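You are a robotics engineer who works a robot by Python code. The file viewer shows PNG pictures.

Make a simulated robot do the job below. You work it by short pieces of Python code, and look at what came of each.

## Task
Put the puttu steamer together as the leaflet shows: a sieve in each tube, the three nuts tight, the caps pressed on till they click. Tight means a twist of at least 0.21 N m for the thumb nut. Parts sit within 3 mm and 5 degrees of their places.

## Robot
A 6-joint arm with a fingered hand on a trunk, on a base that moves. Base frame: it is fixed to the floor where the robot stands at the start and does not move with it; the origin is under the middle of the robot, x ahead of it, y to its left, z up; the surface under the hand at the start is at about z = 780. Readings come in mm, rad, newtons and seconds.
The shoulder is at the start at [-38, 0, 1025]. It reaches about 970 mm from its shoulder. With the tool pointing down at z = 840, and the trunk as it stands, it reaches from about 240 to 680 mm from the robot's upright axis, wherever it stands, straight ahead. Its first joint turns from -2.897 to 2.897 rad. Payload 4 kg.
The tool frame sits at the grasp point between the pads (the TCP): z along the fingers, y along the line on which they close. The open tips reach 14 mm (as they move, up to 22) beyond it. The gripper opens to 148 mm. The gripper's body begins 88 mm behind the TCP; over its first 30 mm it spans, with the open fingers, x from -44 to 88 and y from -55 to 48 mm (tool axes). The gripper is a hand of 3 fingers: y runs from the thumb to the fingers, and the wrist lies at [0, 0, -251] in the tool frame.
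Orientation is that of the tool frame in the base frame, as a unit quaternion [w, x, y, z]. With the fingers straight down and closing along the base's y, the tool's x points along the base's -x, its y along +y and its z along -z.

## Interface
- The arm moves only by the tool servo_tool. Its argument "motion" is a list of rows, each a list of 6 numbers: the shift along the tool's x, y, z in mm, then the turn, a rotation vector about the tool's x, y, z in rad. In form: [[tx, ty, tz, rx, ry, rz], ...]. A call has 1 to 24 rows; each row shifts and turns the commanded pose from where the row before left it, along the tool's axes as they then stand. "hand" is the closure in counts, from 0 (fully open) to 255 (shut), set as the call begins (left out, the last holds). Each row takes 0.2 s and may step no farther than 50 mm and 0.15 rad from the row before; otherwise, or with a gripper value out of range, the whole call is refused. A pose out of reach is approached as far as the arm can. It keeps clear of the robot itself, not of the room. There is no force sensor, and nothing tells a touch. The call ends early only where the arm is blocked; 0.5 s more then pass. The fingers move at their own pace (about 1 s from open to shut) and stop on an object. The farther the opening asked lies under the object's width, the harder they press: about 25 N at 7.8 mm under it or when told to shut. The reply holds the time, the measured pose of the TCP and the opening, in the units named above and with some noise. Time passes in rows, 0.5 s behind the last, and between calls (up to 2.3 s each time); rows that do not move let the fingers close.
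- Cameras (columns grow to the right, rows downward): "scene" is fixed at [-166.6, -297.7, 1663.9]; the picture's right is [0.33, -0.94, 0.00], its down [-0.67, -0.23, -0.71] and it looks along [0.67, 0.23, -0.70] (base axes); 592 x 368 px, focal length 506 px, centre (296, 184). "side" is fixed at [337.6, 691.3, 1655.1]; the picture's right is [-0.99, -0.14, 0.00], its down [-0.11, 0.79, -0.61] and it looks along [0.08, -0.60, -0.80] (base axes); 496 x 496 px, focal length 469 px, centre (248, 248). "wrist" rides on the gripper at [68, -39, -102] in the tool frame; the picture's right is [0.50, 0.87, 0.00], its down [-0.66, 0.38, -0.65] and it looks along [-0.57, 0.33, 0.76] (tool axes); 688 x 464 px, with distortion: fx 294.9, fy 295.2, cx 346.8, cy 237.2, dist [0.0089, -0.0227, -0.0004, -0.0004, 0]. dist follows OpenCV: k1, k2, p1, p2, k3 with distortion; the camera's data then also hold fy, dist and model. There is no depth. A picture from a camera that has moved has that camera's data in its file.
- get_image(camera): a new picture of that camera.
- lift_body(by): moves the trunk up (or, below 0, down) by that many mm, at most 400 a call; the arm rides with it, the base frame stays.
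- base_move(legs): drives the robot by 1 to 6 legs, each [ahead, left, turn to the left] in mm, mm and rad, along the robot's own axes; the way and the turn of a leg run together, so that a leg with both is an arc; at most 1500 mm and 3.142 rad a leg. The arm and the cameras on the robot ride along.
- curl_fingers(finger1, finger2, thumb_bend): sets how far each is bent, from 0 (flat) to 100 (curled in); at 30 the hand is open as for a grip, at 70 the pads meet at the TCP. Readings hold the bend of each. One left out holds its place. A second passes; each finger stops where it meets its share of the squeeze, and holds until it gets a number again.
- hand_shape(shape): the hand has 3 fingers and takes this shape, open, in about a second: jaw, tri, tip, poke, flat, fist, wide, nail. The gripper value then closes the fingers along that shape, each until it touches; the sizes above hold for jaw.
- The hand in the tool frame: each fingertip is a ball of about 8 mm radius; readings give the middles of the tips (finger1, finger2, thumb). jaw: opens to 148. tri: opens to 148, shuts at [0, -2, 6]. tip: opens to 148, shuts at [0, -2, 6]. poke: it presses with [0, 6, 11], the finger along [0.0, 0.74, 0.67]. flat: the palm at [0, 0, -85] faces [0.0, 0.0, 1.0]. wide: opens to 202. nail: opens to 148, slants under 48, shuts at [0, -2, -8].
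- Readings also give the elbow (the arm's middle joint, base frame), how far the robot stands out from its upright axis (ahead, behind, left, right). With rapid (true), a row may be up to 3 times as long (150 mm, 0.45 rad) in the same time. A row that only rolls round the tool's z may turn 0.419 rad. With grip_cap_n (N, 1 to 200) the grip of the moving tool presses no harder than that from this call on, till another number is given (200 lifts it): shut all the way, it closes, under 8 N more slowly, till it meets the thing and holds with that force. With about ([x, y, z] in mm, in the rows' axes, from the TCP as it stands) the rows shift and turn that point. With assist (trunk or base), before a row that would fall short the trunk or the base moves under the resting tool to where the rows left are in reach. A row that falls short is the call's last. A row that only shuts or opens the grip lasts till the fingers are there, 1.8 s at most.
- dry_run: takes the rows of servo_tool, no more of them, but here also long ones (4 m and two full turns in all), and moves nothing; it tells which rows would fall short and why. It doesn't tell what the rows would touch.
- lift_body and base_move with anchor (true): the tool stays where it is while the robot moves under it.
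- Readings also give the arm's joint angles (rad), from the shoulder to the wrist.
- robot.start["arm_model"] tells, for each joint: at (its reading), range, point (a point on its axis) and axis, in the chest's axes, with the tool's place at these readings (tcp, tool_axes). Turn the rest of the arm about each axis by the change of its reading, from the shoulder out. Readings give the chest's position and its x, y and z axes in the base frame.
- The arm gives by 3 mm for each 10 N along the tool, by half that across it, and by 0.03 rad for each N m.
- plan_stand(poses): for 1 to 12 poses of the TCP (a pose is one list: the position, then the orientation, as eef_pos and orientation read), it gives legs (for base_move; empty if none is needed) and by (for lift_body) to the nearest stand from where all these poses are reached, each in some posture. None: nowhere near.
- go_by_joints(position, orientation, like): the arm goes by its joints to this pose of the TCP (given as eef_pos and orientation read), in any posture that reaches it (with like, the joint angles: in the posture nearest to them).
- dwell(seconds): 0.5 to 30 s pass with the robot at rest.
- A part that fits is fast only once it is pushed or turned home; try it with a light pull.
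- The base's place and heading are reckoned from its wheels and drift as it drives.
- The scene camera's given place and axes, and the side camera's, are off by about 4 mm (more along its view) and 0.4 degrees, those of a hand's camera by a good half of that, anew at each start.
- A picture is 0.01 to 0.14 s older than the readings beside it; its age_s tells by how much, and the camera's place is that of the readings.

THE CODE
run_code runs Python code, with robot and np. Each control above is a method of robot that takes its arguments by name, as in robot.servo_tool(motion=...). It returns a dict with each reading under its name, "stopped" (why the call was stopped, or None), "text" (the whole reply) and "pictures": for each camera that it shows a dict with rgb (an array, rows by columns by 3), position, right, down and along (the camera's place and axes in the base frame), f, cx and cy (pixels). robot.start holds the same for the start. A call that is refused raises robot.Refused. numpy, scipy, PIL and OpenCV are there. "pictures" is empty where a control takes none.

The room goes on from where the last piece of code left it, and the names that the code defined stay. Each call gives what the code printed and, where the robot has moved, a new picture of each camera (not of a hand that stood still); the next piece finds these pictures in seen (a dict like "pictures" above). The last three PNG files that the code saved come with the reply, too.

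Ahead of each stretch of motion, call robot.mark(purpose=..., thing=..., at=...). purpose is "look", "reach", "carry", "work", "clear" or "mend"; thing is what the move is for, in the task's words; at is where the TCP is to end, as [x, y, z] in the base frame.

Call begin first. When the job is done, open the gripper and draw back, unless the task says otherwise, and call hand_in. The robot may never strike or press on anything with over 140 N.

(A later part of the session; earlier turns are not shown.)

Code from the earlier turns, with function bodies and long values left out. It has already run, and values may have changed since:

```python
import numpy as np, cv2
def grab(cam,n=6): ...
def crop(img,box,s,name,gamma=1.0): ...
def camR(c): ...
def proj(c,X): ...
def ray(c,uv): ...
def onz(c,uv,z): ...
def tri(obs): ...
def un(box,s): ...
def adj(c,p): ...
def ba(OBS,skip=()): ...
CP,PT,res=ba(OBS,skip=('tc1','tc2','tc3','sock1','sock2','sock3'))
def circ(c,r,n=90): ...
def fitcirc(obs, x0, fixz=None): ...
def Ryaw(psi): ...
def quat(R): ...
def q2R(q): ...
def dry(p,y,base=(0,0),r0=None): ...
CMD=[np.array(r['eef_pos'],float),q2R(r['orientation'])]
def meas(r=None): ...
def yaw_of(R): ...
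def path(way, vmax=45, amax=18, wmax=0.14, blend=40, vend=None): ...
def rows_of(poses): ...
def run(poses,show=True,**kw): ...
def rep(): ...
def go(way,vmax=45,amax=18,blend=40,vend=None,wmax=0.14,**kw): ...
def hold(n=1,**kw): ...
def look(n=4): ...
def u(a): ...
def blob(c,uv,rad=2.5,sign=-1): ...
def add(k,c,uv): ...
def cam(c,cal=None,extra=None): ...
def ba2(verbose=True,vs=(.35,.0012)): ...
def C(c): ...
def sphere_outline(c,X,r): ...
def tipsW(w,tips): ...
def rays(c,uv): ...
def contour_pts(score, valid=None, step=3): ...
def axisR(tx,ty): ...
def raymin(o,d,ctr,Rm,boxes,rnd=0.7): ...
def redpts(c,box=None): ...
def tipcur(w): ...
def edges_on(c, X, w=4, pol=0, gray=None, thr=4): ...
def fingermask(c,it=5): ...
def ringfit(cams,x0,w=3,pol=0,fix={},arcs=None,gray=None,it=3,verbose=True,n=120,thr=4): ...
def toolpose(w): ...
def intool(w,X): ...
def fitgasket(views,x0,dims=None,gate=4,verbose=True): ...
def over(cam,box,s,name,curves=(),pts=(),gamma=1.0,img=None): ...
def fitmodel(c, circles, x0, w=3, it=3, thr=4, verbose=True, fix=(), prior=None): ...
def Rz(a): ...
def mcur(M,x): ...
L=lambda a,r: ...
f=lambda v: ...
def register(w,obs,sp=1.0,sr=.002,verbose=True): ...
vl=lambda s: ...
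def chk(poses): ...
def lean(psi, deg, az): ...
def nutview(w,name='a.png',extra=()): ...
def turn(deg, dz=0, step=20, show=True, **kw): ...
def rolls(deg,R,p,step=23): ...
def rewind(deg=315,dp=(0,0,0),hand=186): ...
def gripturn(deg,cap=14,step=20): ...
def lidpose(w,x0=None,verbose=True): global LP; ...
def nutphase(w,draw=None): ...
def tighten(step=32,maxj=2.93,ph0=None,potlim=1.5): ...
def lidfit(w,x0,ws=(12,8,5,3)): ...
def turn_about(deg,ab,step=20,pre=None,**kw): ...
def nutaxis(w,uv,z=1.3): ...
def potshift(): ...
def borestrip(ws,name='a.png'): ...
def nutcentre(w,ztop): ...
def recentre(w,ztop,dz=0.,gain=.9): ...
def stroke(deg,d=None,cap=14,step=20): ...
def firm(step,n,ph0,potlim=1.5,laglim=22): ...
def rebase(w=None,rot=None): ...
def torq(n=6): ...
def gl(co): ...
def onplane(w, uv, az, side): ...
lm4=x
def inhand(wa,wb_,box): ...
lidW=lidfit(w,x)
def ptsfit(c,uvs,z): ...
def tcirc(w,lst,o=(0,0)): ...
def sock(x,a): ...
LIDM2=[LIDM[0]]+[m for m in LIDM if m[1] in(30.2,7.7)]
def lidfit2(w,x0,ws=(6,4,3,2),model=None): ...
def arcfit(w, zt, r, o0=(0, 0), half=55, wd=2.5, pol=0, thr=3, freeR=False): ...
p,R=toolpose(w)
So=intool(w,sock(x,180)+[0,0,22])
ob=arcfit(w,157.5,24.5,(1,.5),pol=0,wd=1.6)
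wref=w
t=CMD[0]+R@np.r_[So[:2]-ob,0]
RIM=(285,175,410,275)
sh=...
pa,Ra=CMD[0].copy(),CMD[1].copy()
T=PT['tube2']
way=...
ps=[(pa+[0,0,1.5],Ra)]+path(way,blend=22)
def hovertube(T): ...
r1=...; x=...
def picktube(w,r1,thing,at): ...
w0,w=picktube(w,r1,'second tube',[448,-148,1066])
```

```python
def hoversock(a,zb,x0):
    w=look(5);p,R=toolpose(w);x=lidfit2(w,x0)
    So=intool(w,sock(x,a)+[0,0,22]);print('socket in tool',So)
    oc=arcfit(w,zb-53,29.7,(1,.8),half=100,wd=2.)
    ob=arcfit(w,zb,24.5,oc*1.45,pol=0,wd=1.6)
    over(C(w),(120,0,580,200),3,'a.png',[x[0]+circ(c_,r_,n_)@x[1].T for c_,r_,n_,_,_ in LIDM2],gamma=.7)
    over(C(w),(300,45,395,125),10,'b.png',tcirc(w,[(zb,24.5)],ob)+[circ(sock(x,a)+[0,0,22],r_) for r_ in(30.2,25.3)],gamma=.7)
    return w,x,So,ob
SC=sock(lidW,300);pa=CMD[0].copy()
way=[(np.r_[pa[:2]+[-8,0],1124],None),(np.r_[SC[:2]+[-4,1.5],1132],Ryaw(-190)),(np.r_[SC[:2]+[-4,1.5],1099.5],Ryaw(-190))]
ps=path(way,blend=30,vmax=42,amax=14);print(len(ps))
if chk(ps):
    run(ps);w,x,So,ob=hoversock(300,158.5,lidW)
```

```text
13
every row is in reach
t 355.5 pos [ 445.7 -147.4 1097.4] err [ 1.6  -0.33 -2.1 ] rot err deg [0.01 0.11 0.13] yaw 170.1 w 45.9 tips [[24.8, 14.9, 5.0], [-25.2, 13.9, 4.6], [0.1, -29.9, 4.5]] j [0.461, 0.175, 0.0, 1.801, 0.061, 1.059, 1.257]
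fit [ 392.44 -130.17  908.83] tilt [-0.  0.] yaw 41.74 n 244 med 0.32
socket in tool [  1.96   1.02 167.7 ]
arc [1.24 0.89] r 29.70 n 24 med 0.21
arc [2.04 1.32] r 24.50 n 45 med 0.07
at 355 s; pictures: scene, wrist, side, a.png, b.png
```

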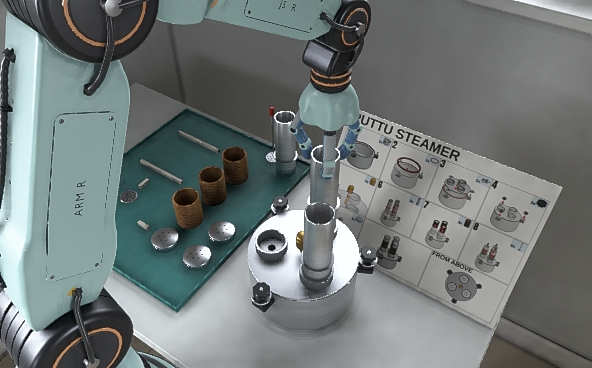

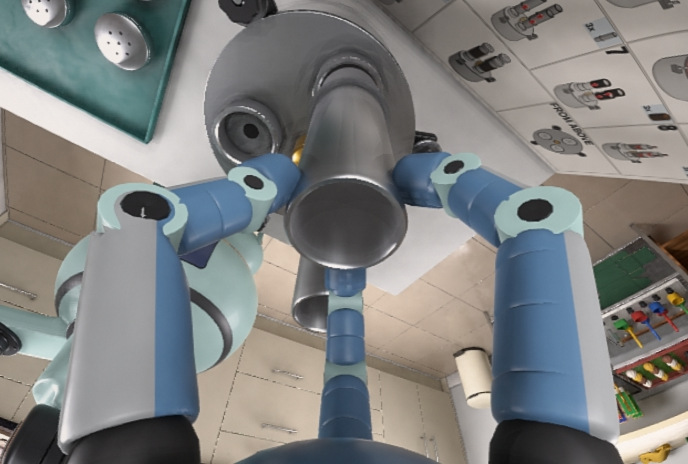

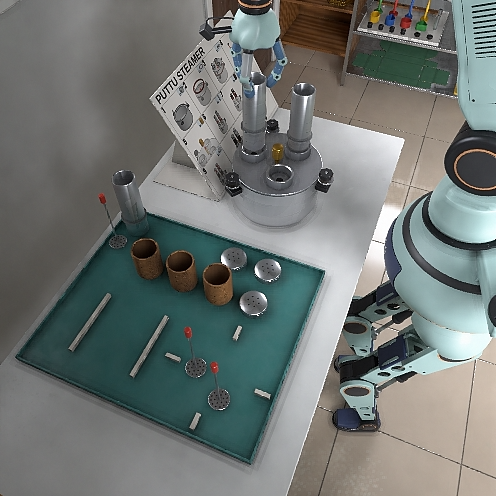

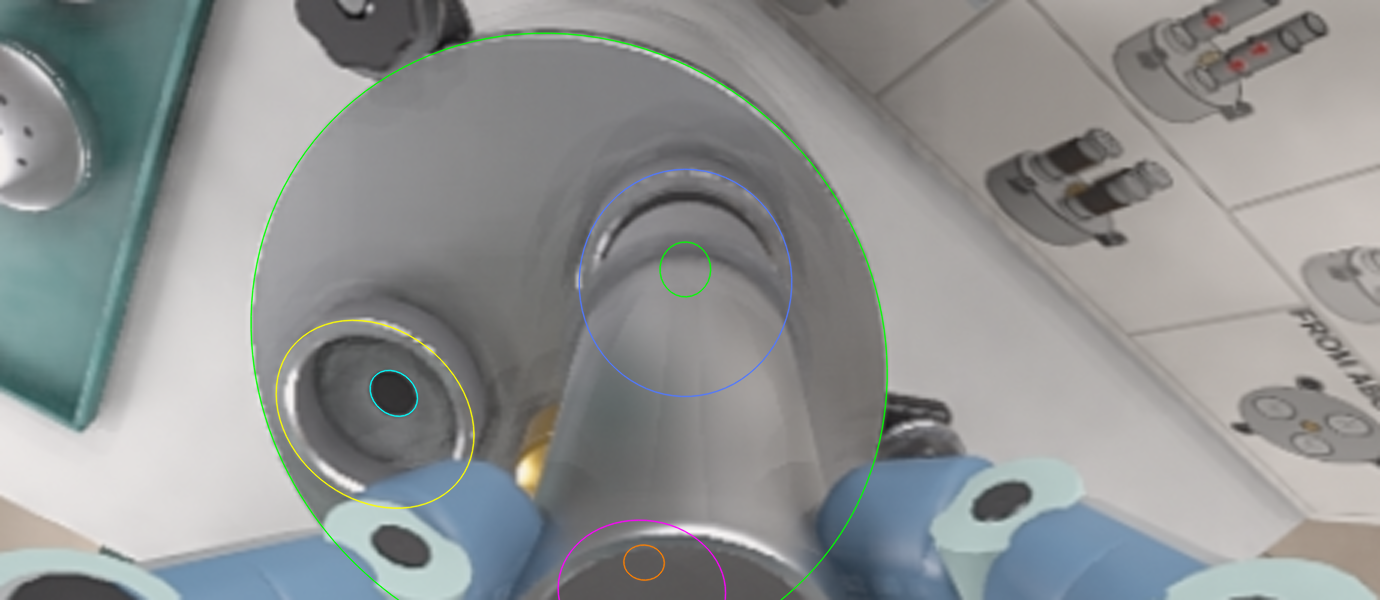

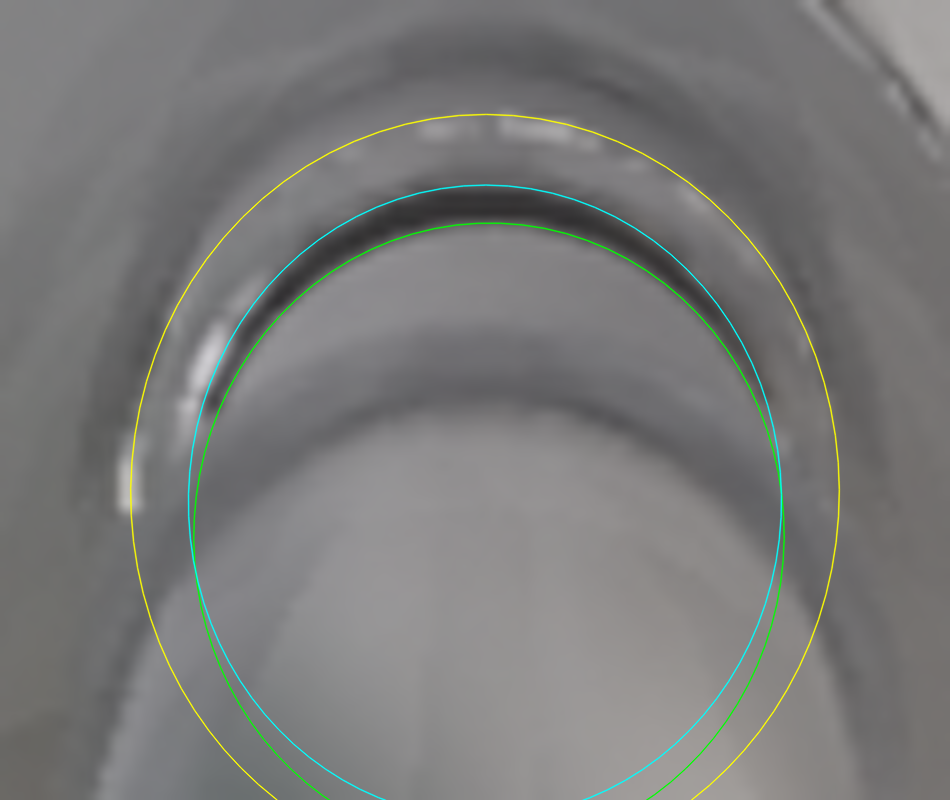

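```python
def inserttube(w,x,So,ob,a,zb,extra=3.5):
    wref=w;R=toolpose(w)[1];t=CMD[0]+R@np.r_[So[:2]-ob,0];t[2]=CMD[0][2];D=So[2]+22-zb+extra
    run([(t+[0,0,-z_],CMD[1]) for z_ in (3,7,10.5,13.5,16)])
    w=look(3);sh=inhand(wref,w,RIM);x=lidfit2(w,x);print(sh,intool(w,sock(x,a)))
    if np.abs(sh).max()<1.5 and meas()[0][2]-CMD[0][2]<1:
        run([(t+[0,0,-z_],CMD[1]) for z_ in (D-14,D-9,D-5,D-2,D)])
        w=look(3);sh=inhand(wref,w,RIM);x=lidfit2(w,x);print(sh,intool(w,sock(x,a)),toolpose(w)[0])
    over(C(w),(280,40,420,280),4.5,'b.png',tcirc(w,[(-9.5,24.4),(105,29.7)])+[circ(sock(x,a)+[0,0,22],30.2)],gamma=.7);return w,x
w,x=inserttube(w,x,So,ob,300,158.5)
```

```text
t 356.9 pos [ 444.6 -149.2 1082.7] err [ 0.53 -2.44 -0.8 ] rot err deg [0.12 0.1  0.13] yaw 170.1 w 45.9 tips [[24.8, 14.9, 5.0], [-25.2, 13.9, 4.6], [0.1, -29.9, 4.5]] j [0.461, 0.194, 0.0, 1.822, 0.063, 1.021, 1.255]
fit [ 392.37 -129.25  907.44] tilt [-0.  0.] yaw 41.73 n 245 med 0.29
[-0.01 -0.12] [  1.49   0.62 174.98]
t 359.8 pos [ 446.4 -148.2 1068.2] err [ 2.33 -1.44  3.4 ] rot err deg [0.   0.   0.02] yaw 170.0 w 46.5 tips [[26.6, 14.8, 5.6], [-23.9, 15.4, 4.7], [0.2, -28.6, 4.8]] j [0.459, 0.215, 0.0, 1.845, 0.065, 0.976, 1.255]
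fit [ 390.6  -129.33  908.28] tilt [-0.  0.] yaw 41.54 n 216 med 0.36
[0.58 0.74] [  1.25  -0.   159.15] [ 446.51 -147.92 1067.44]
at 360 s; pictures: scene, wrist, side, b.png
```

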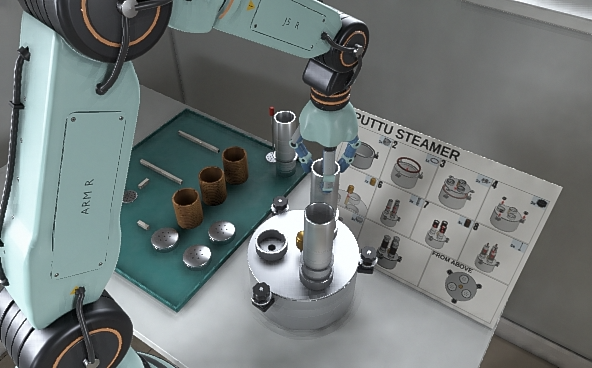

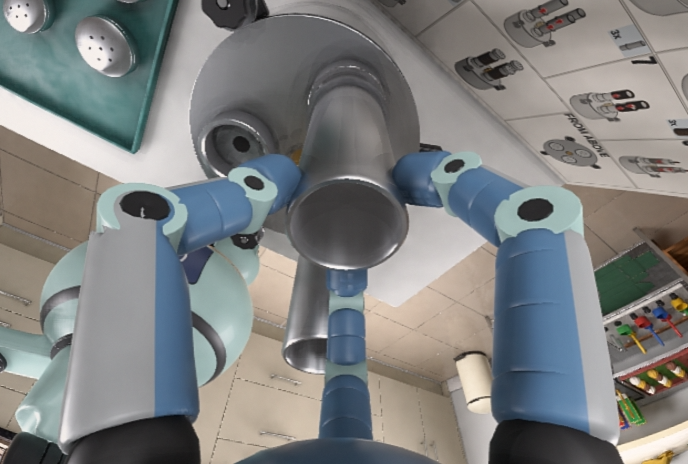

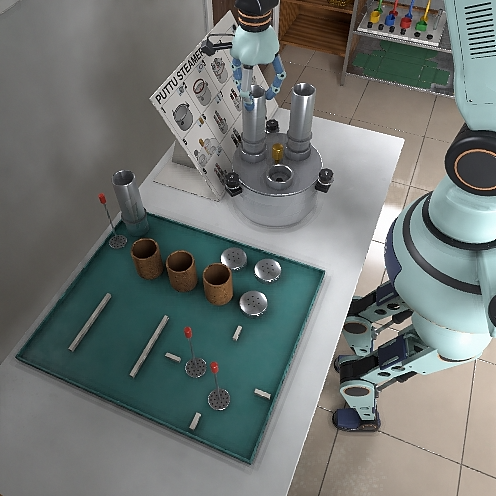

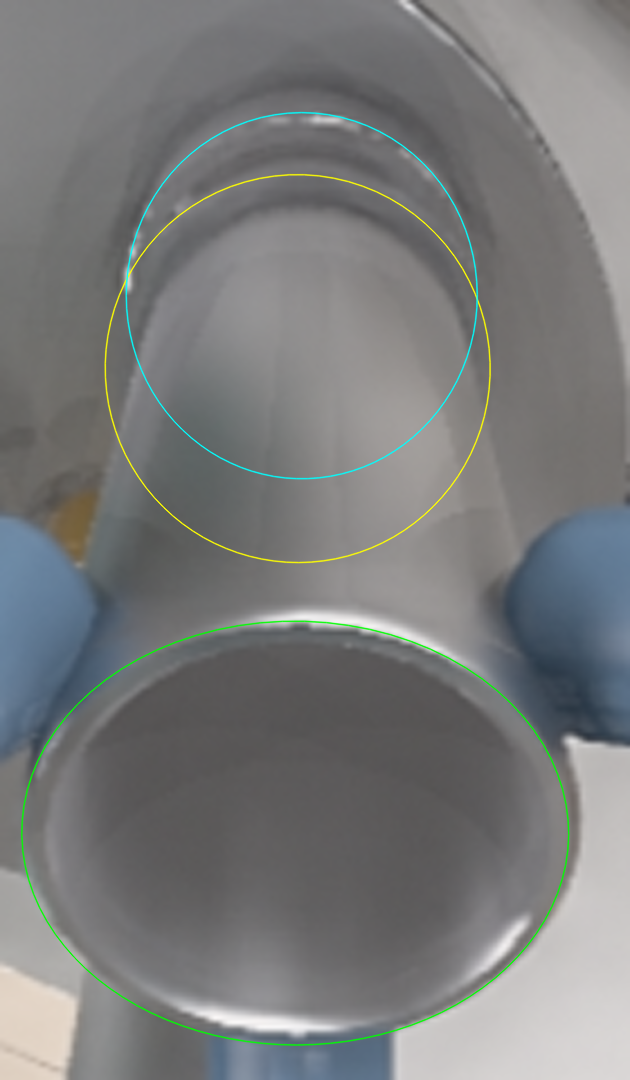

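```python
pa,Ra=CMD[0].copy(),CMD[1].copy();T=PT['tube3']
way=[(pa+[0,0,46],Ra),(np.r_[570,-25,1090],Ryaw(-178)),(np.r_[T[:2]+[-3,2],1015],Ryaw(-170)),(np.r_[T[:2]+[-3,2],986],Ryaw(-170))]
ps=[(pa+[0,0,2.5],Ra)]+path(way,blend=22);print(len(ps))
if chk(ps):
    robot.mark(purpose='reach',thing='third tube',at=[702,19,949])
    run(ps,hand=143)
    w,r1=hovertube(T)
```

```text
13
every row is in reach
t 362.9 pos [700.   20.  984.1] err [ 0.79 -1.42 -1.9 ] rot err deg [ 0.1   0.12 -0.24] yaw -170.2 w 66.8 tips [[34.2, 18.9, 4.6], [-34.8, 20.3, 5.1], [0.0, -40.6, 5.1]] j [0.042, 0.873, 0.0, 0.901, 0.007, 1.25, 1.36]
ring [703.97  20.06 958.4   24.21] n [115] med 0.26
off [  2.27   0.38 -26.  ]
at 363 s; pictures: scene, wrist, side, a.png
```

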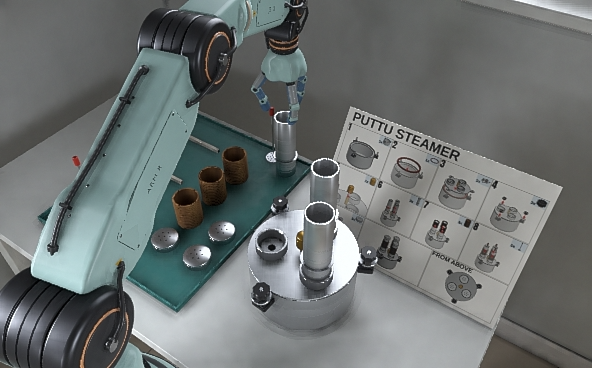

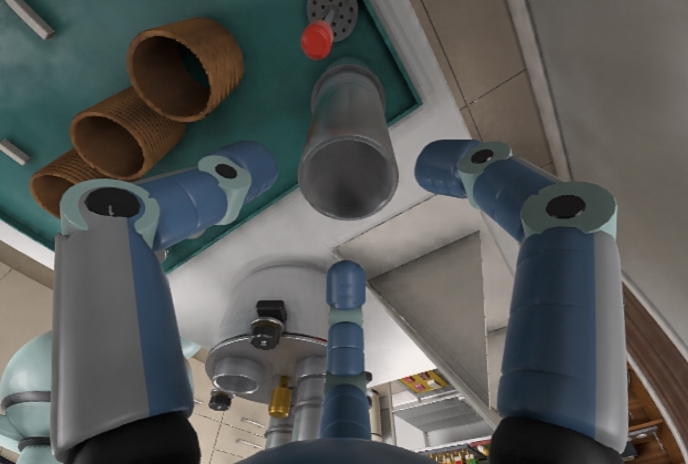

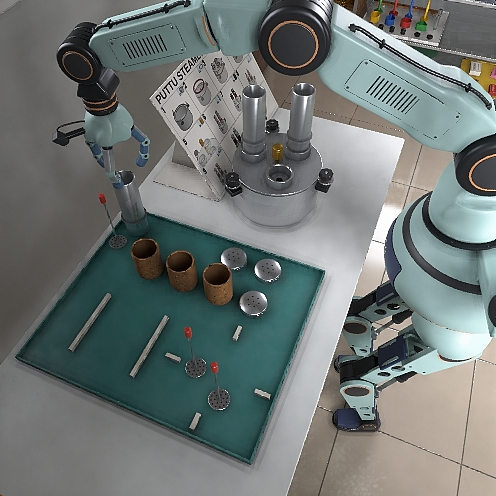

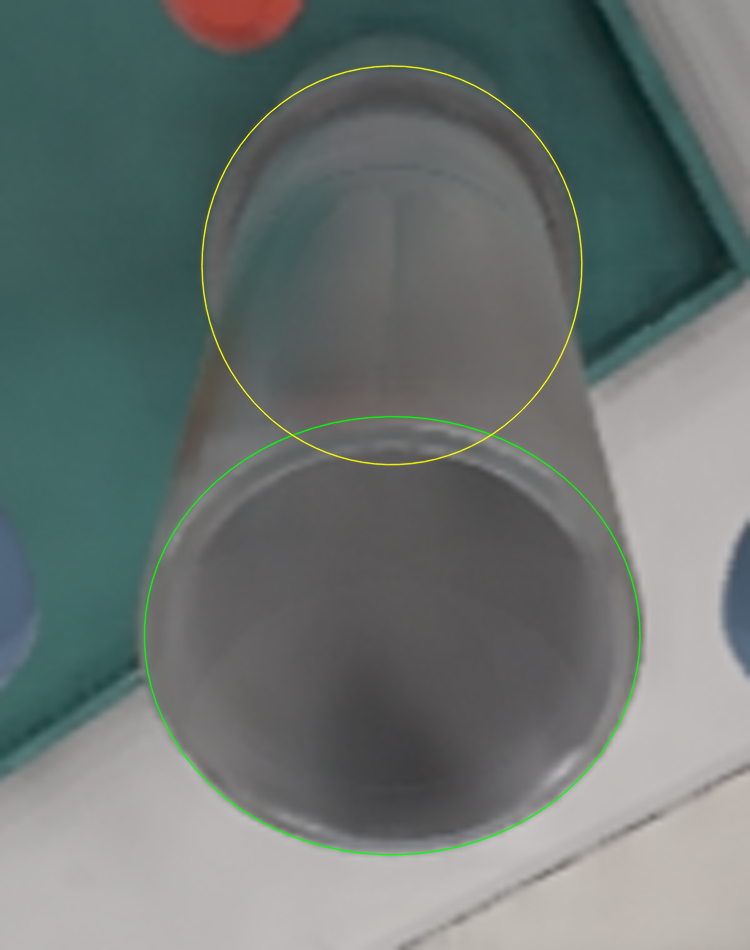

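```python
w0,w=picktube(w,r1,'third tube',[379,-70,1066])
SA=sock(lidW,60);pa=CMD[0].copy()
way=[(pa+[-6,0,35],None),(np.r_[590,25,1100],Ryaw(-160)),(np.r_[440,-15,1134],Ryaw(-145)),(np.r_[SA[:2]+[-4,1.5],1132],Ryaw(-135)),(np.r_[SA[:2]+[-4,1.5],1099.5],Ryaw(-135))]
ps=path(way,blend=30,vmax=42,amax=14);print(len(ps));chk(ps)
```

```text
t 363.9 pos [703.3  20.5 949.3] err [ 1.82 -1.3  -0.5 ] rot err deg [ 0.1   0.12 -0.36] yaw -170.4 w 66.8 tips [[34.2, 18.9, 4.6], [-34.8, 20.3, 5.1], [0.0, -40.6, 5.1]] j [0.04, 0.922, 0.0, 0.909, 0.007, 1.192, 1.363]
t 365.4 pos [703.2  20.6 949.1] err [ 1.72 -1.2  -0.7 ] rot err deg [ 0.1   0.12 -0.36] yaw -170.4 w 45.5 tips [[26.1, 14.6, 4.1], [-25.8, 14.4, 5.2], [-0.2, -29.7, 5.0]] j [0.04, 0.92, 0.0, 0.911, 0.007, 1.19, 1.361]
t 366.4 pos [703.7  20.1 974.2] err [ 2.22 -1.7  -0.6 ] rot err deg [ 0.1   0.12 -0.24] yaw -170.2 w 45.8 tips [[26.1, 14.6, 4.1], [-25.8, 14.4, 5.2], [-0.2, -29.7, 5.0]] j [0.042, 0.895, 0.0, 0.888, 0.007, 1.239, 1.361]
[705.46  22.64 949.12] [ 0.07 -0.81]
arc [-0.45  0.87] r 29.70 n 37 med 0.26
14
every row is in reach
at 366 s; pictures: scene, wrist, side, a.png
```

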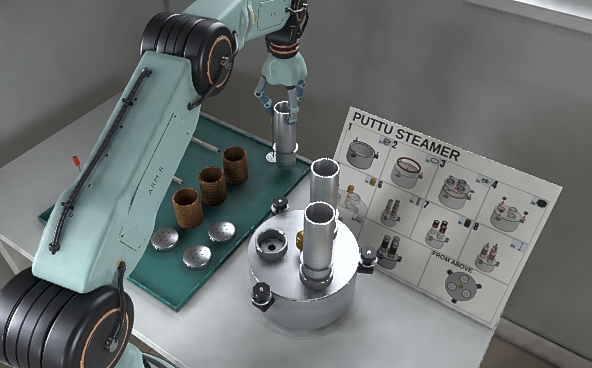

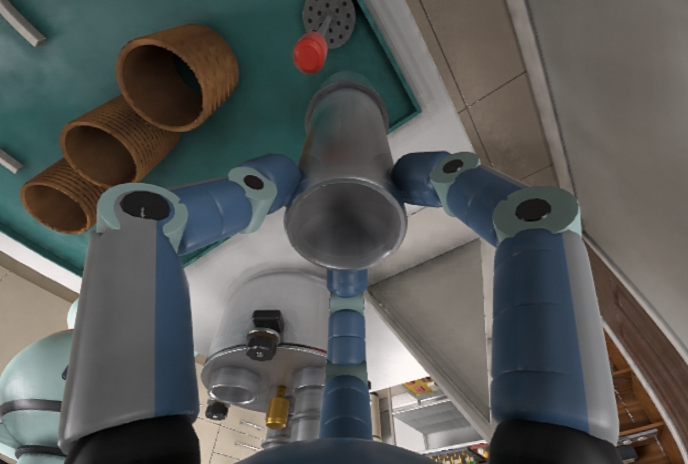

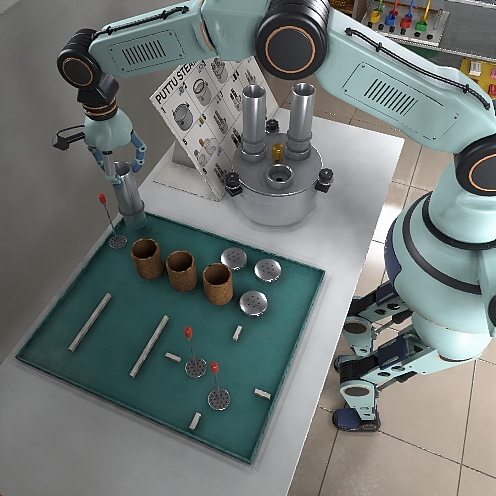

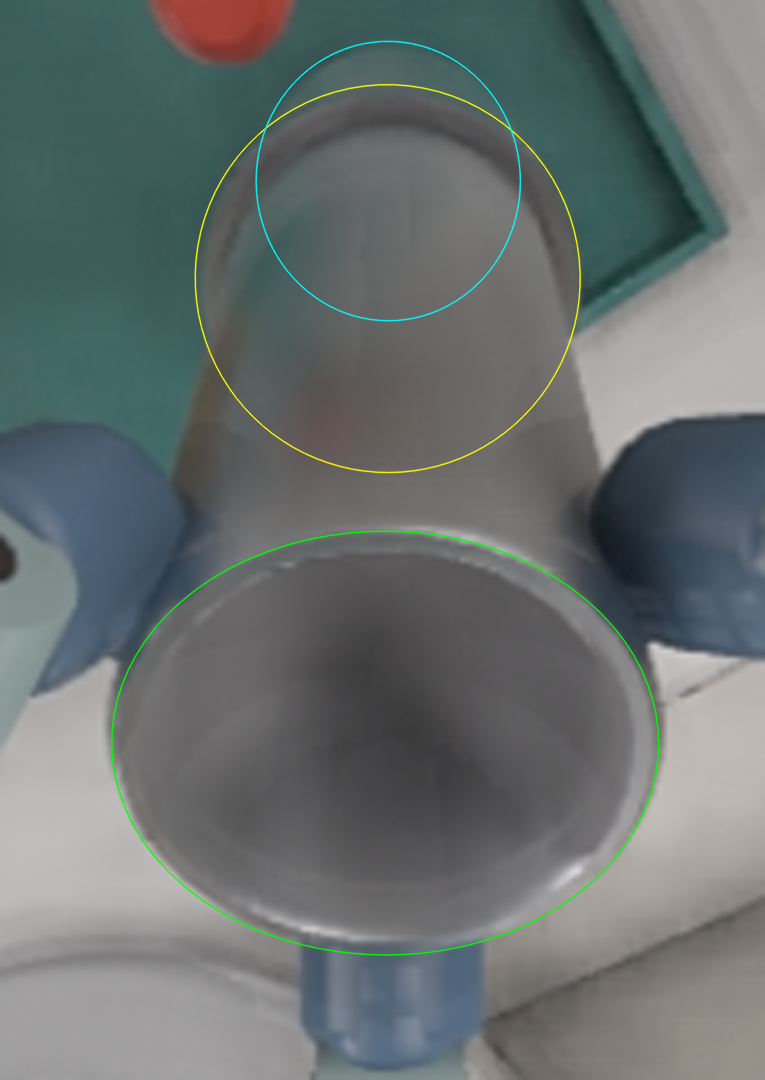

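```python
run(ps);w,x,So,ob=hoversock(60,158.3,lidW)
```

```text
t 369.6 pos [ 376.1  -69.7 1097.8] err [ 0.68 -0.63 -1.7 ] rot err deg [ 0.3  -0.12  0.03] yaw -135.0 w 46.2 tips [[24.8, 14.4, 4.5], [-25.8, 14.4, 5.2], [-0.2, -29.7, 5.0]] j [0.351, -0.054, 0.0, 2.1, 0.054, 0.988, 0.408]
fit [ 391.82 -128.43  909.6 ] tilt [-0.  0.] yaw 41.25 n 196 med 0.35
socket in tool [  0.36   2.06 166.49]
arc [-0.59  0.97] r 29.70 n 42 med 0.22
arc [-0.66  0.9 ] r 24.50 n 45 med 0.14
at 370 s; pictures: scene, wrist, side, a.png, b.png
```

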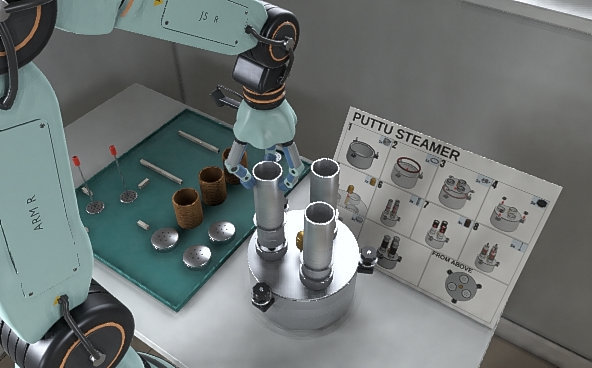

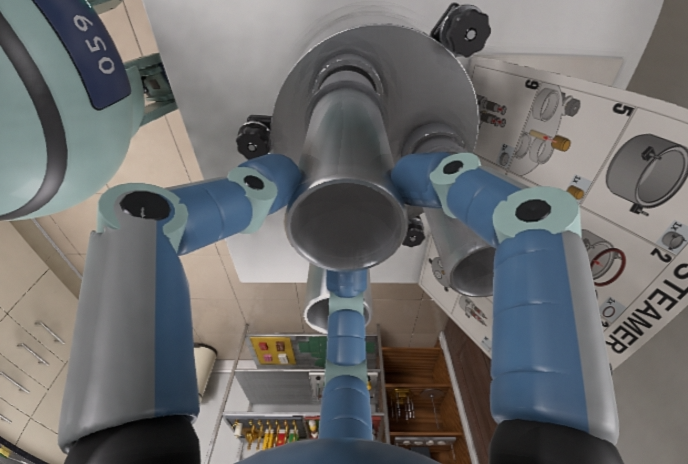

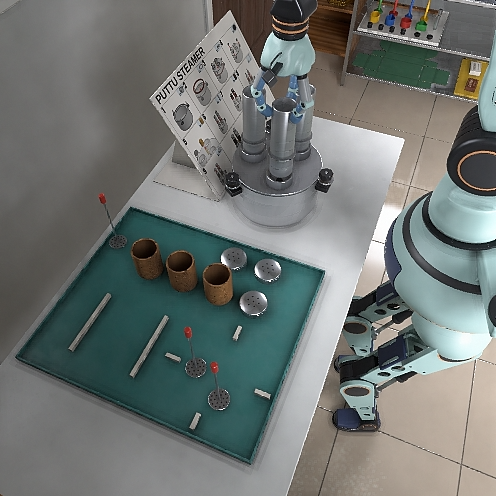

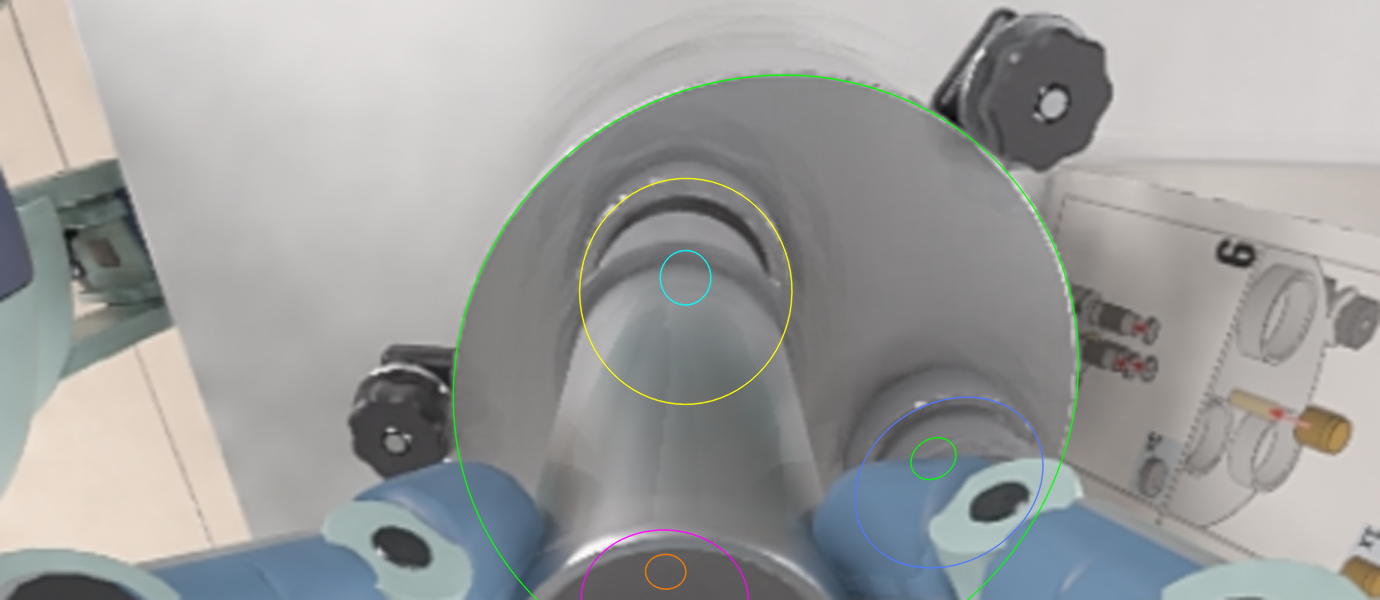

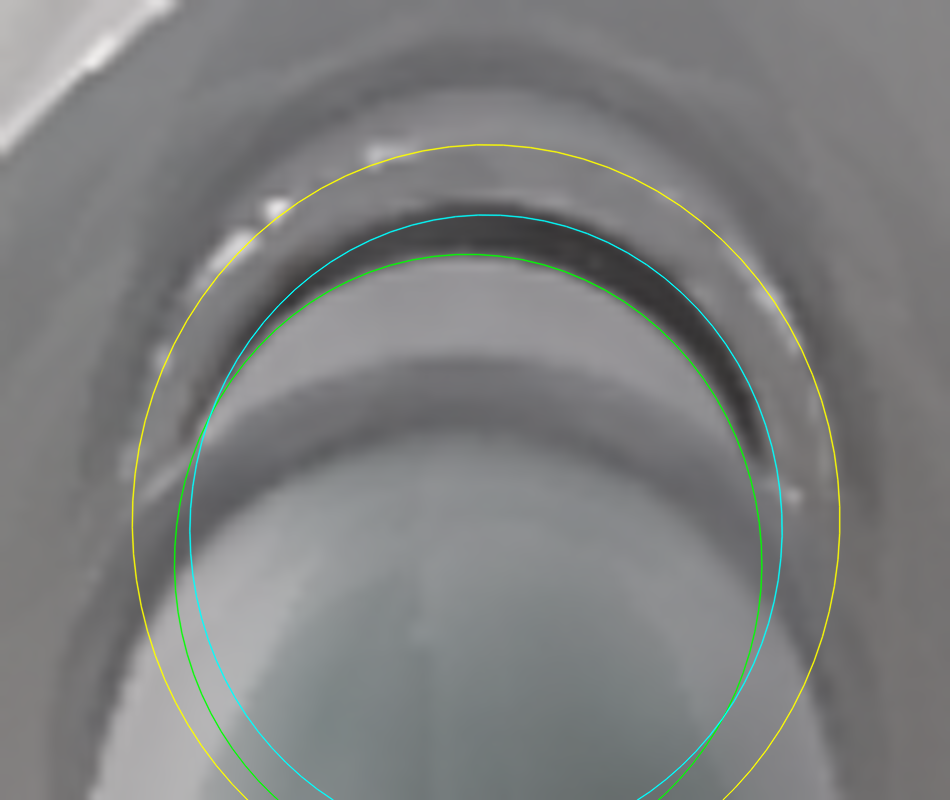

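```python
So=np.array([.42,1.25,167.3])
w,x=inserttube(w,x,So,ob,60,158.3,extra=3.2)
```

```text
t 370.9 pos [ 379.9  -68.4 1081.6] err [ 3.46  0.16 -1.9 ] rot err deg [ 0.26 -0.02  0.03] yaw -135.0 w 46.2 tips [[24.8, 14.4, 4.5], [-25.8, 14.4, 5.2], [-0.2, -29.7, 5.0]] j [0.346, -0.03, 0.0, 2.121, 0.056, 0.941, 0.412]
fit [ 391.44 -128.66  908.1 ] tilt [-0.  0.] yaw 41.06 n 171 med 0.32
[-0.68  0.26] [ -0.76   1.03 173.74]
t 372.3 pos [ 378.8  -68.6 1065.4] err [ 2.36 -0.04  0.1 ] rot err deg [ 0.3  -0.12  0.03] yaw -135.0 w 46.6 tips [[24.8, 14.4, 4.5], [-25.8, 14.4, 5.2], [-0.2, -29.7, 5.0]] j [0.342, -0.007, 0.0, 2.145, 0.056, 0.894, 0.412]
fit [ 390.88 -128.17  908.92] tilt [-0.  0.] yaw 41.45 n 143 med 0.27
[-1.03  1.59] [ -1.35   0.89 157.84] [ 379.56  -68.56 1066.76]
at 372 s; pictures: scene, wrist, side, b.png
```

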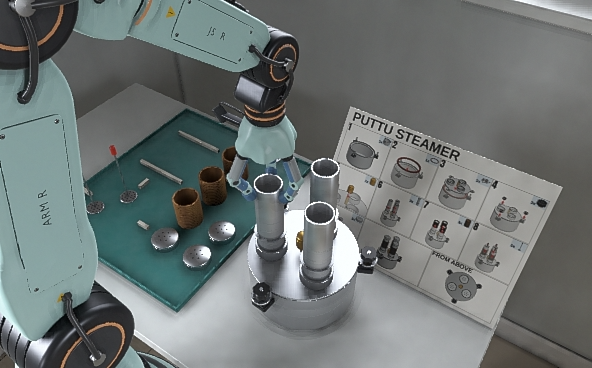

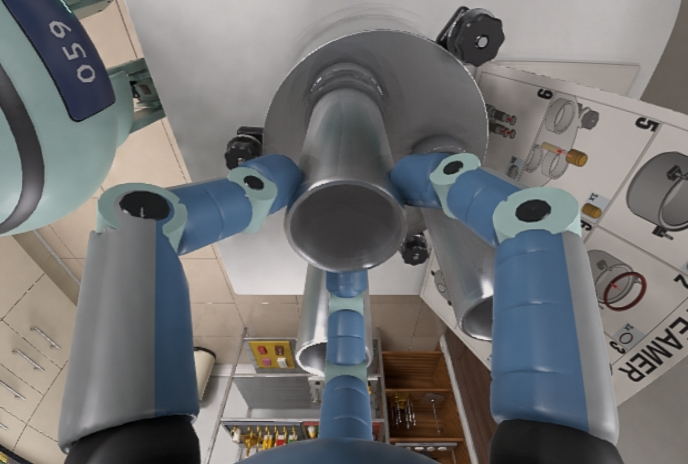

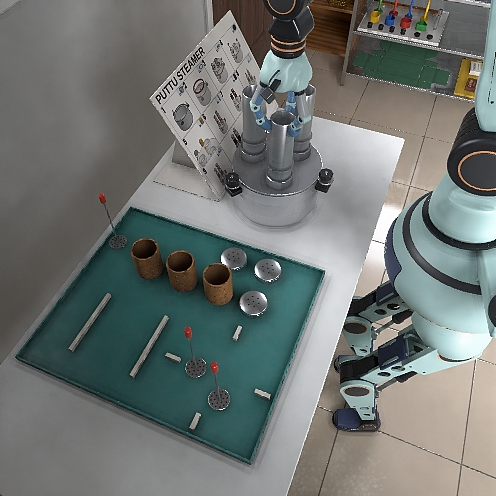

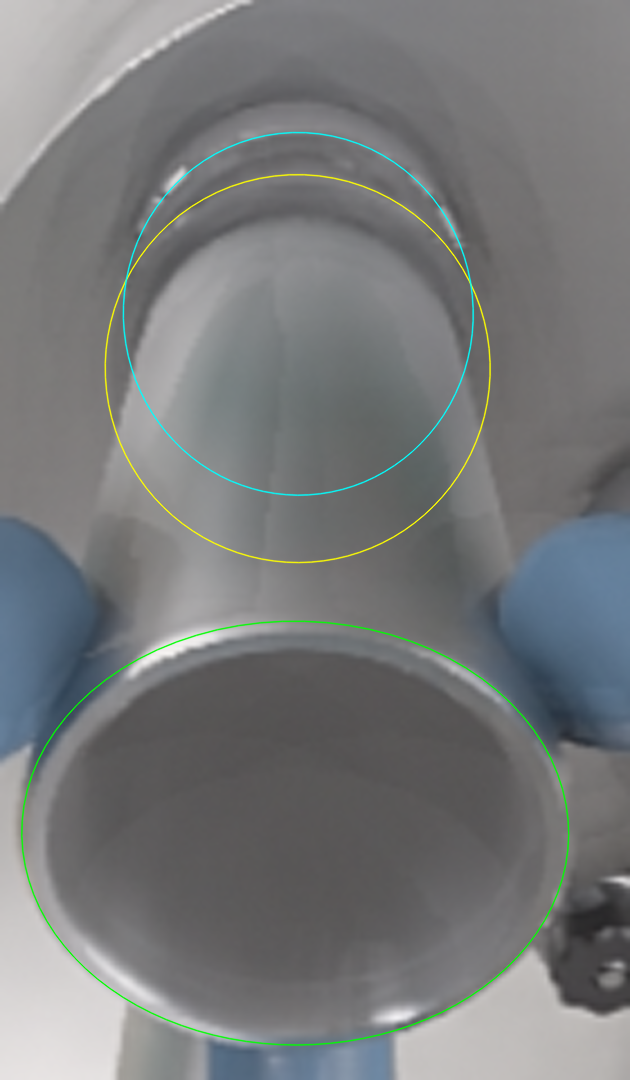

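```python
pa,Ra=CMD[0].copy(),CMD[1].copy();T=PT['sl1'];PSI=-108.6
way=[(pa+[0,0,44],Ra),(np.r_[425,45,1085],Ryaw(-122)),(np.r_[T[:2]+[-2,1.5],935],Ryaw(PSI)),(np.r_[T[:2]+[-2,1.5],893],Ryaw(PSI))]
ps=[(pa+[0,0,1.5],Ra)]+path(way,blend=22);print(len(ps))
def hoversl(T):
    w=look(4);c=C(w);p,R=toolpose(w)
    r=ringfit([c],np.r_[T[:2]+[1.5,.5],864.2,30],w=5,fix={2:864.2,3:30},thr=2,verbose=False)
    r=ringfit([c],r,w=1.5,fix={2:864.2},thr=2);print('off',r[:3]-p)
    over(c,(260,70,430,260),5,'a.png',[circ(r[:3],r[3]),circ(r[:3],25.5),circ(np.r_[r[:2],791.3],r[3])],gamma=.7);return w,r
if chk(ps):
    robot.mark(purpose='reach',thing='first sleeve',at=[479,172,855])
    run(ps,hand=125)
    w,r1=hoversl(T)
    s=grab('scene',6);s['name']='scene';d=grab('side',6);d['name']='side'
    TT={}
    for nm,a in (('A',60),('B',180),('C',300)):
        sb=sock(lm4,a);rr=ringfit([C(s),C(d)],np.r_[sb[:2],1076,24.4],w=2,fix={3:24.4});print(nm,rr[:3]-sb);TT[nm]=rr[:3]
    over(C(s),(235,145,375,310),6,'b.png',[circ(TT[k],24.4) for k in TT])
    over(C(d),(220,70,340,210),7,'c.png',[circ(TT[k],24.4) for k in TT])
```

```text
13
every row is in reach
t 375.3 pos [480.4 172.5 891.9] err [ 3.78 -1.08 -1.1 ] rot err deg [ 0.12  0.23 -0.2 ] yaw -108.8 w 76.1 tips [[40.7, 22.7, 5.6], [-39.7, 23.5, 5.9], [-0.4, -46.2, 4.9]] j [-0.274, 0.524, 0.0, 1.937, -0.063, 0.567, 0.656]
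ring [478.58 174.63 864.2   29.86] n [92] med 0.39
off [ -3.17   1.47 -27.24]
ring [ 377.71  -69.9  1076.84   24.4 ] n [118, 100] med 0.21
A [  0.45  -0.72 170.  ]
ring [ 347.2  -169.93 1075.86   24.4 ] n [112, 72] med 0.52
B [  3.27  -2.32 169.41]
ring [ 450.11 -146.02 1075.06   24.4 ] n [119, 65] med 0.56
C [  4.26   1.25 168.51]
at 375 s; pictures: scene, wrist, side, a.png, b.png, c.png
```

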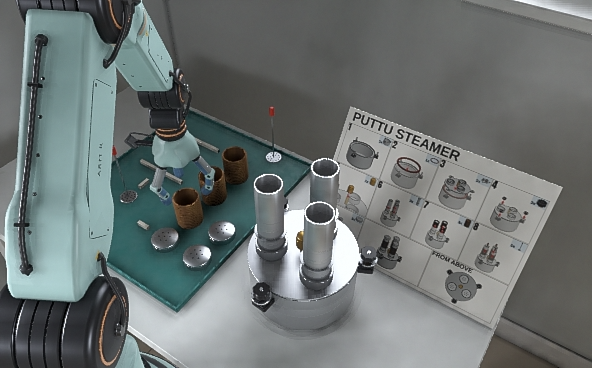

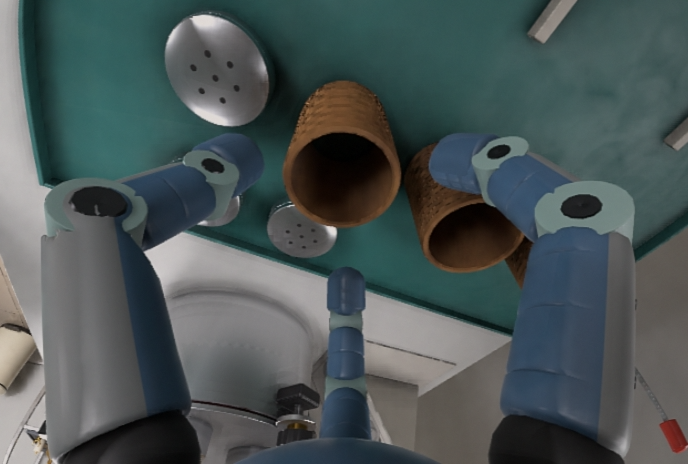

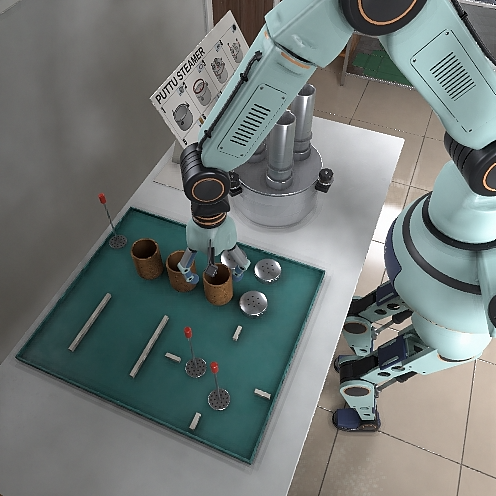

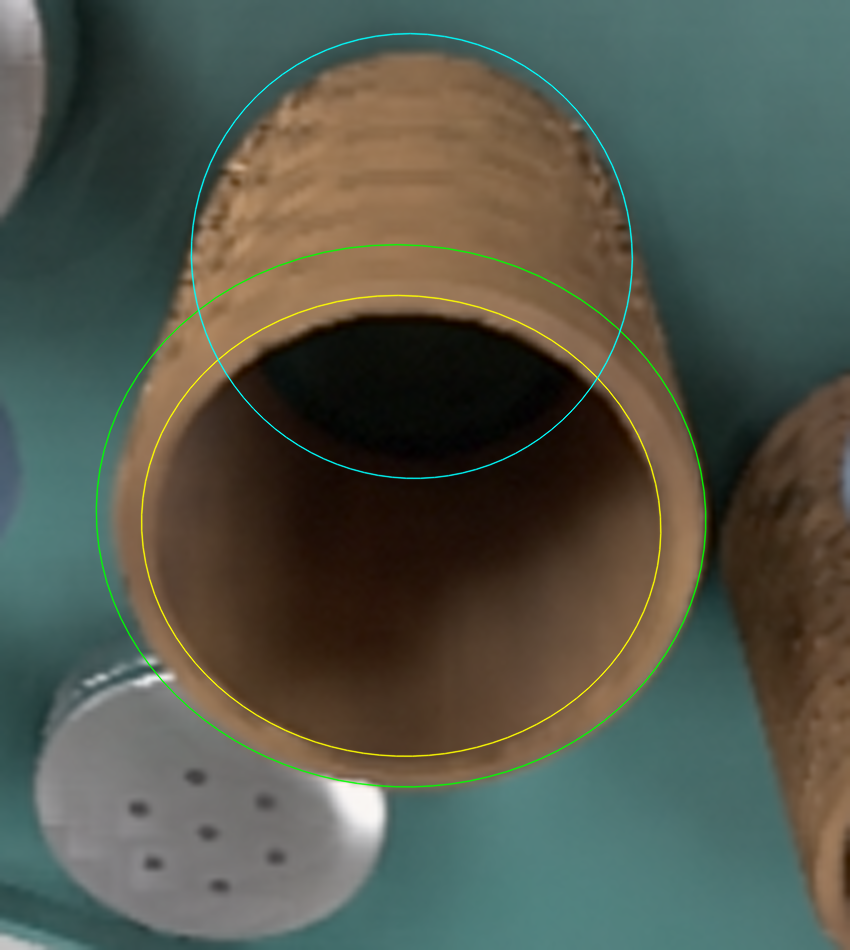

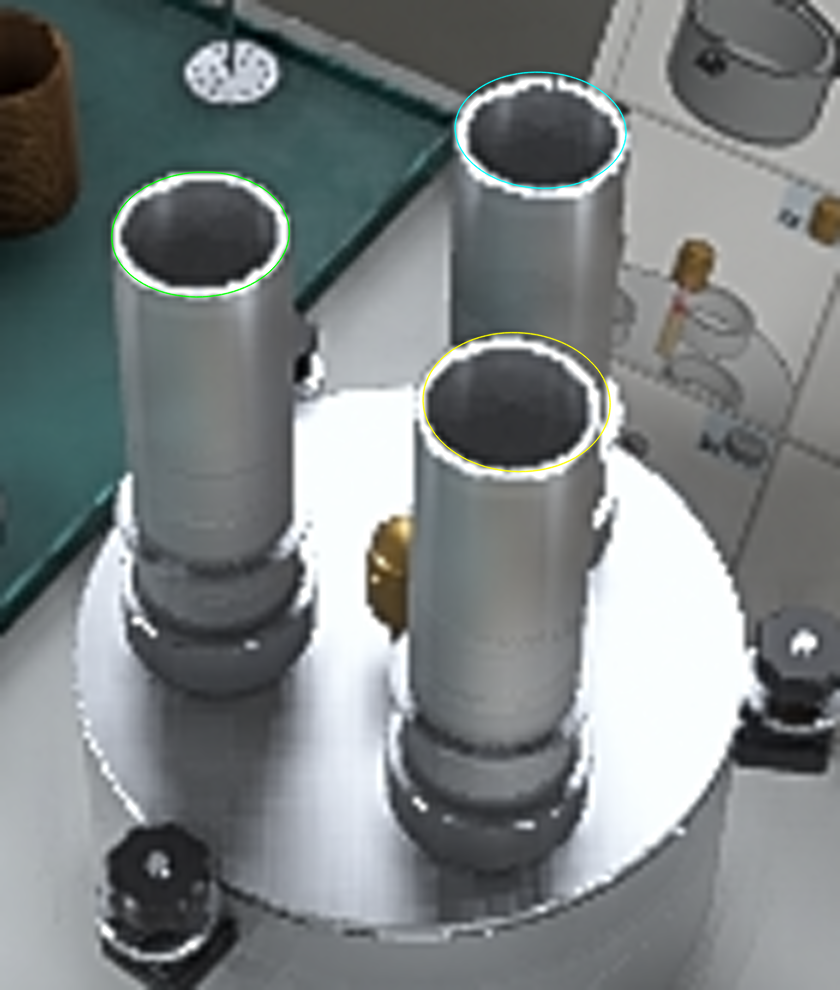

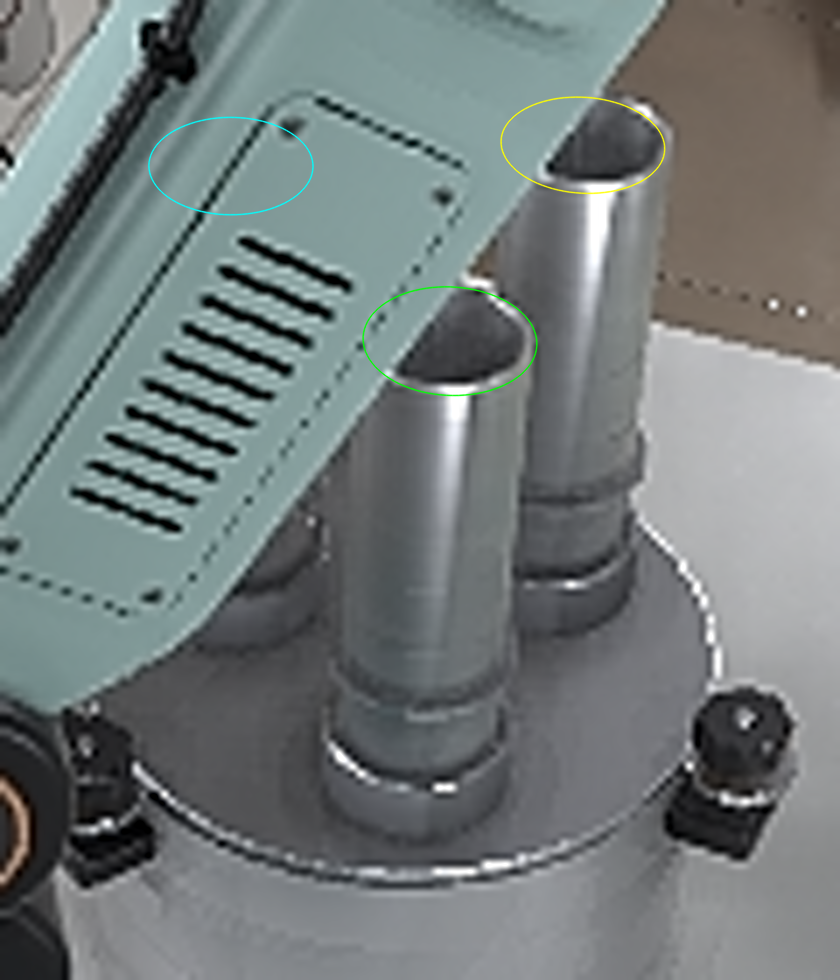

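```python
U5=un((260,70,430,260),5);c=C(w);p,R=toolpose(w)
ri=ptsfit(c,[U5(153,540),U5(670,545),U5(405,315),U5(410,770)],864.2);print(ri)
ri=ringfit([c],ri,w=1.5,fix={2:864.2},thr=1.5)
ro=ringfit([c],np.r_[ri[:3],29.3],w=1.5,fix={2:864.2},thr=2,arcs=[[(PSI-150+80,PSI-150+280)]])
rb=ringfit([c],np.r_[ri[:2],791.3,29.3],w=2,fix={2:791.3},thr=2,arcs=[[(PSI-150-70,PSI-150+70)]])
print(ri[:3]-p)
over(c,(260,70,430,260),5,'a.png',[circ(r_[:3],r_[3]) for r_ in(ri,ro,rb)],gamma=.7);
```

```text
[479.97 172.98 864.2   25.61]
ring [479.98 172.86 864.2   25.89] n [113] med 0.32
ring [479.69 173.42 864.2   28.64] n [65] med 0.20
ring [479.18 173.74 791.3   28.59] n [45] med 0.24
[ -1.77  -0.3  -27.24]
at 375 s; pictures: a.png
```

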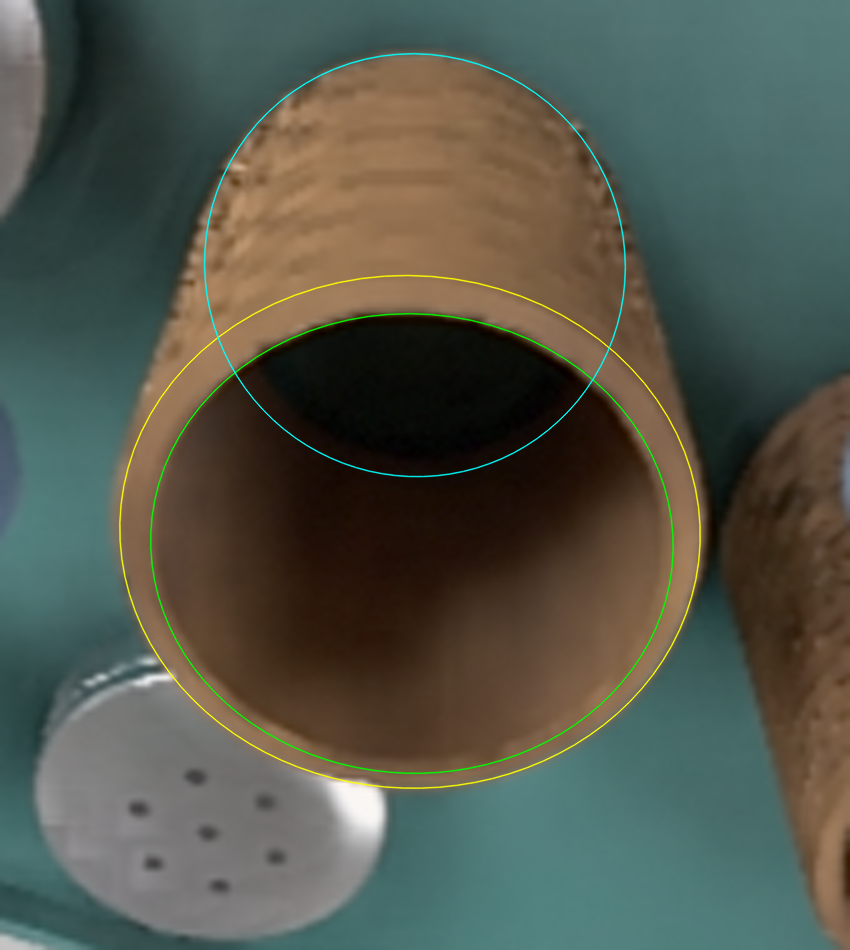

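```python
def hoversl(T):
    w=look(4);c=C(w);p,R=toolpose(w)
    g=lambda c:np.log(c['rgb'][...,0]+8)*60
    r=ringfit([c],np.r_[T[:2]+[1.3,.7],864.2,25.8],w=5,fix={2:864.2,3:25.8},thr=2,verbose=False,gray=g,arcs=[[(PSI-150-70,PSI-150+70)]])
    r=ringfit([c],r,w=1.5,fix={2:864.2,3:25.8},thr=1.5);print('off',r[:3]-p)
    over(c,(260,70,430,260),5,'a.png',[circ(r[:3],r[3]),circ(r[:3],29.3),circ(np.r_[r[:2],791.3],29)],gamma=.7);return w,r
SRIM=(275,170,420,285)
def picksl(w,r1,thing,at):
    p,R=toolpose(w)
    t=CMD[0]+np.r_[r1[:2]-p[:2],0];t[2]=856
    go([(t+[0,0,20],None),(t,None)],vmax=18,amax=9,blend=8)
    hold(1,hand=255,grip_cap_n=15)
    w0=look(4)
    robot.mark(purpose='carry',thing=thing,at=at)
    go([(t+[0,0,25],None)],vmax=12,amax=8,vend=10)
    w=look(4)
    print(toolpose(w0)[0],inhand(w0,w,SRIM));zb=(toolpose(w0)[0][2]+w0['pose'][0][2])/2-791.3;print('zb',zb)
    ob=arcfit(w,zb-1,29.,(0,0),half=60,wd=3)
    over(C(w),(260,70,430,300),4.5,'a.png',tcirc(w,[(zb-73,25.8),(zb-1,29)]),gamma=.7);return w0,w,zb,ob
w0,w,zb,ob=picksl(w,ri,'first sleeve',[346,-169,1025])
```

```text
t 376.6 pos [476.6 171.8 855.8] err [ 1.75 -1.48 -0.2 ] rot err deg [ 0.03  0.16 -0.2 ] yaw -108.8 w 76.1 tips [[40.7, 22.7, 5.6], [-39.7, 23.5, 5.9], [-0.4, -46.2, 4.9]] j [-0.272, 0.597, 0.0, 1.95, -0.072, 0.482, 0.667]
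t 378.2 pos [476.6 171.8 855.8] err [ 1.75 -1.48 -0.2 ] rot err deg [ 0.03  0.16 -0.2 ] yaw -108.8 w 55.1 tips [[29.3, 17.2, 4.4], [-28.5, 16.9, 5.0], [0.2, -33.8, 5.1]] j [-0.272, 0.597, 0.0, 1.95, -0.072, 0.482, 0.667]
t 379.3 pos [478.1 171.9 881. ] err [ 3.25 -1.38  0.  ] rot err deg [ 0.03  0.16 -0.2 ] yaw -108.8 w 55.1 tips [[29.3, 17.2, 4.4], [-28.5, 16.9, 5.0], [0.2, -33.8, 5.1]] j [-0.274, 0.541, 0.0, 1.953, -0.066, 0.534, 0.66]
[477.29 172.93 855.28] [0.69 0.85]
zb 64.24105657599807
arc [1.4  0.32] r 29.00 n 42 med 0.08
at 379 s; pictures: scene, wrist, side, a.png
```

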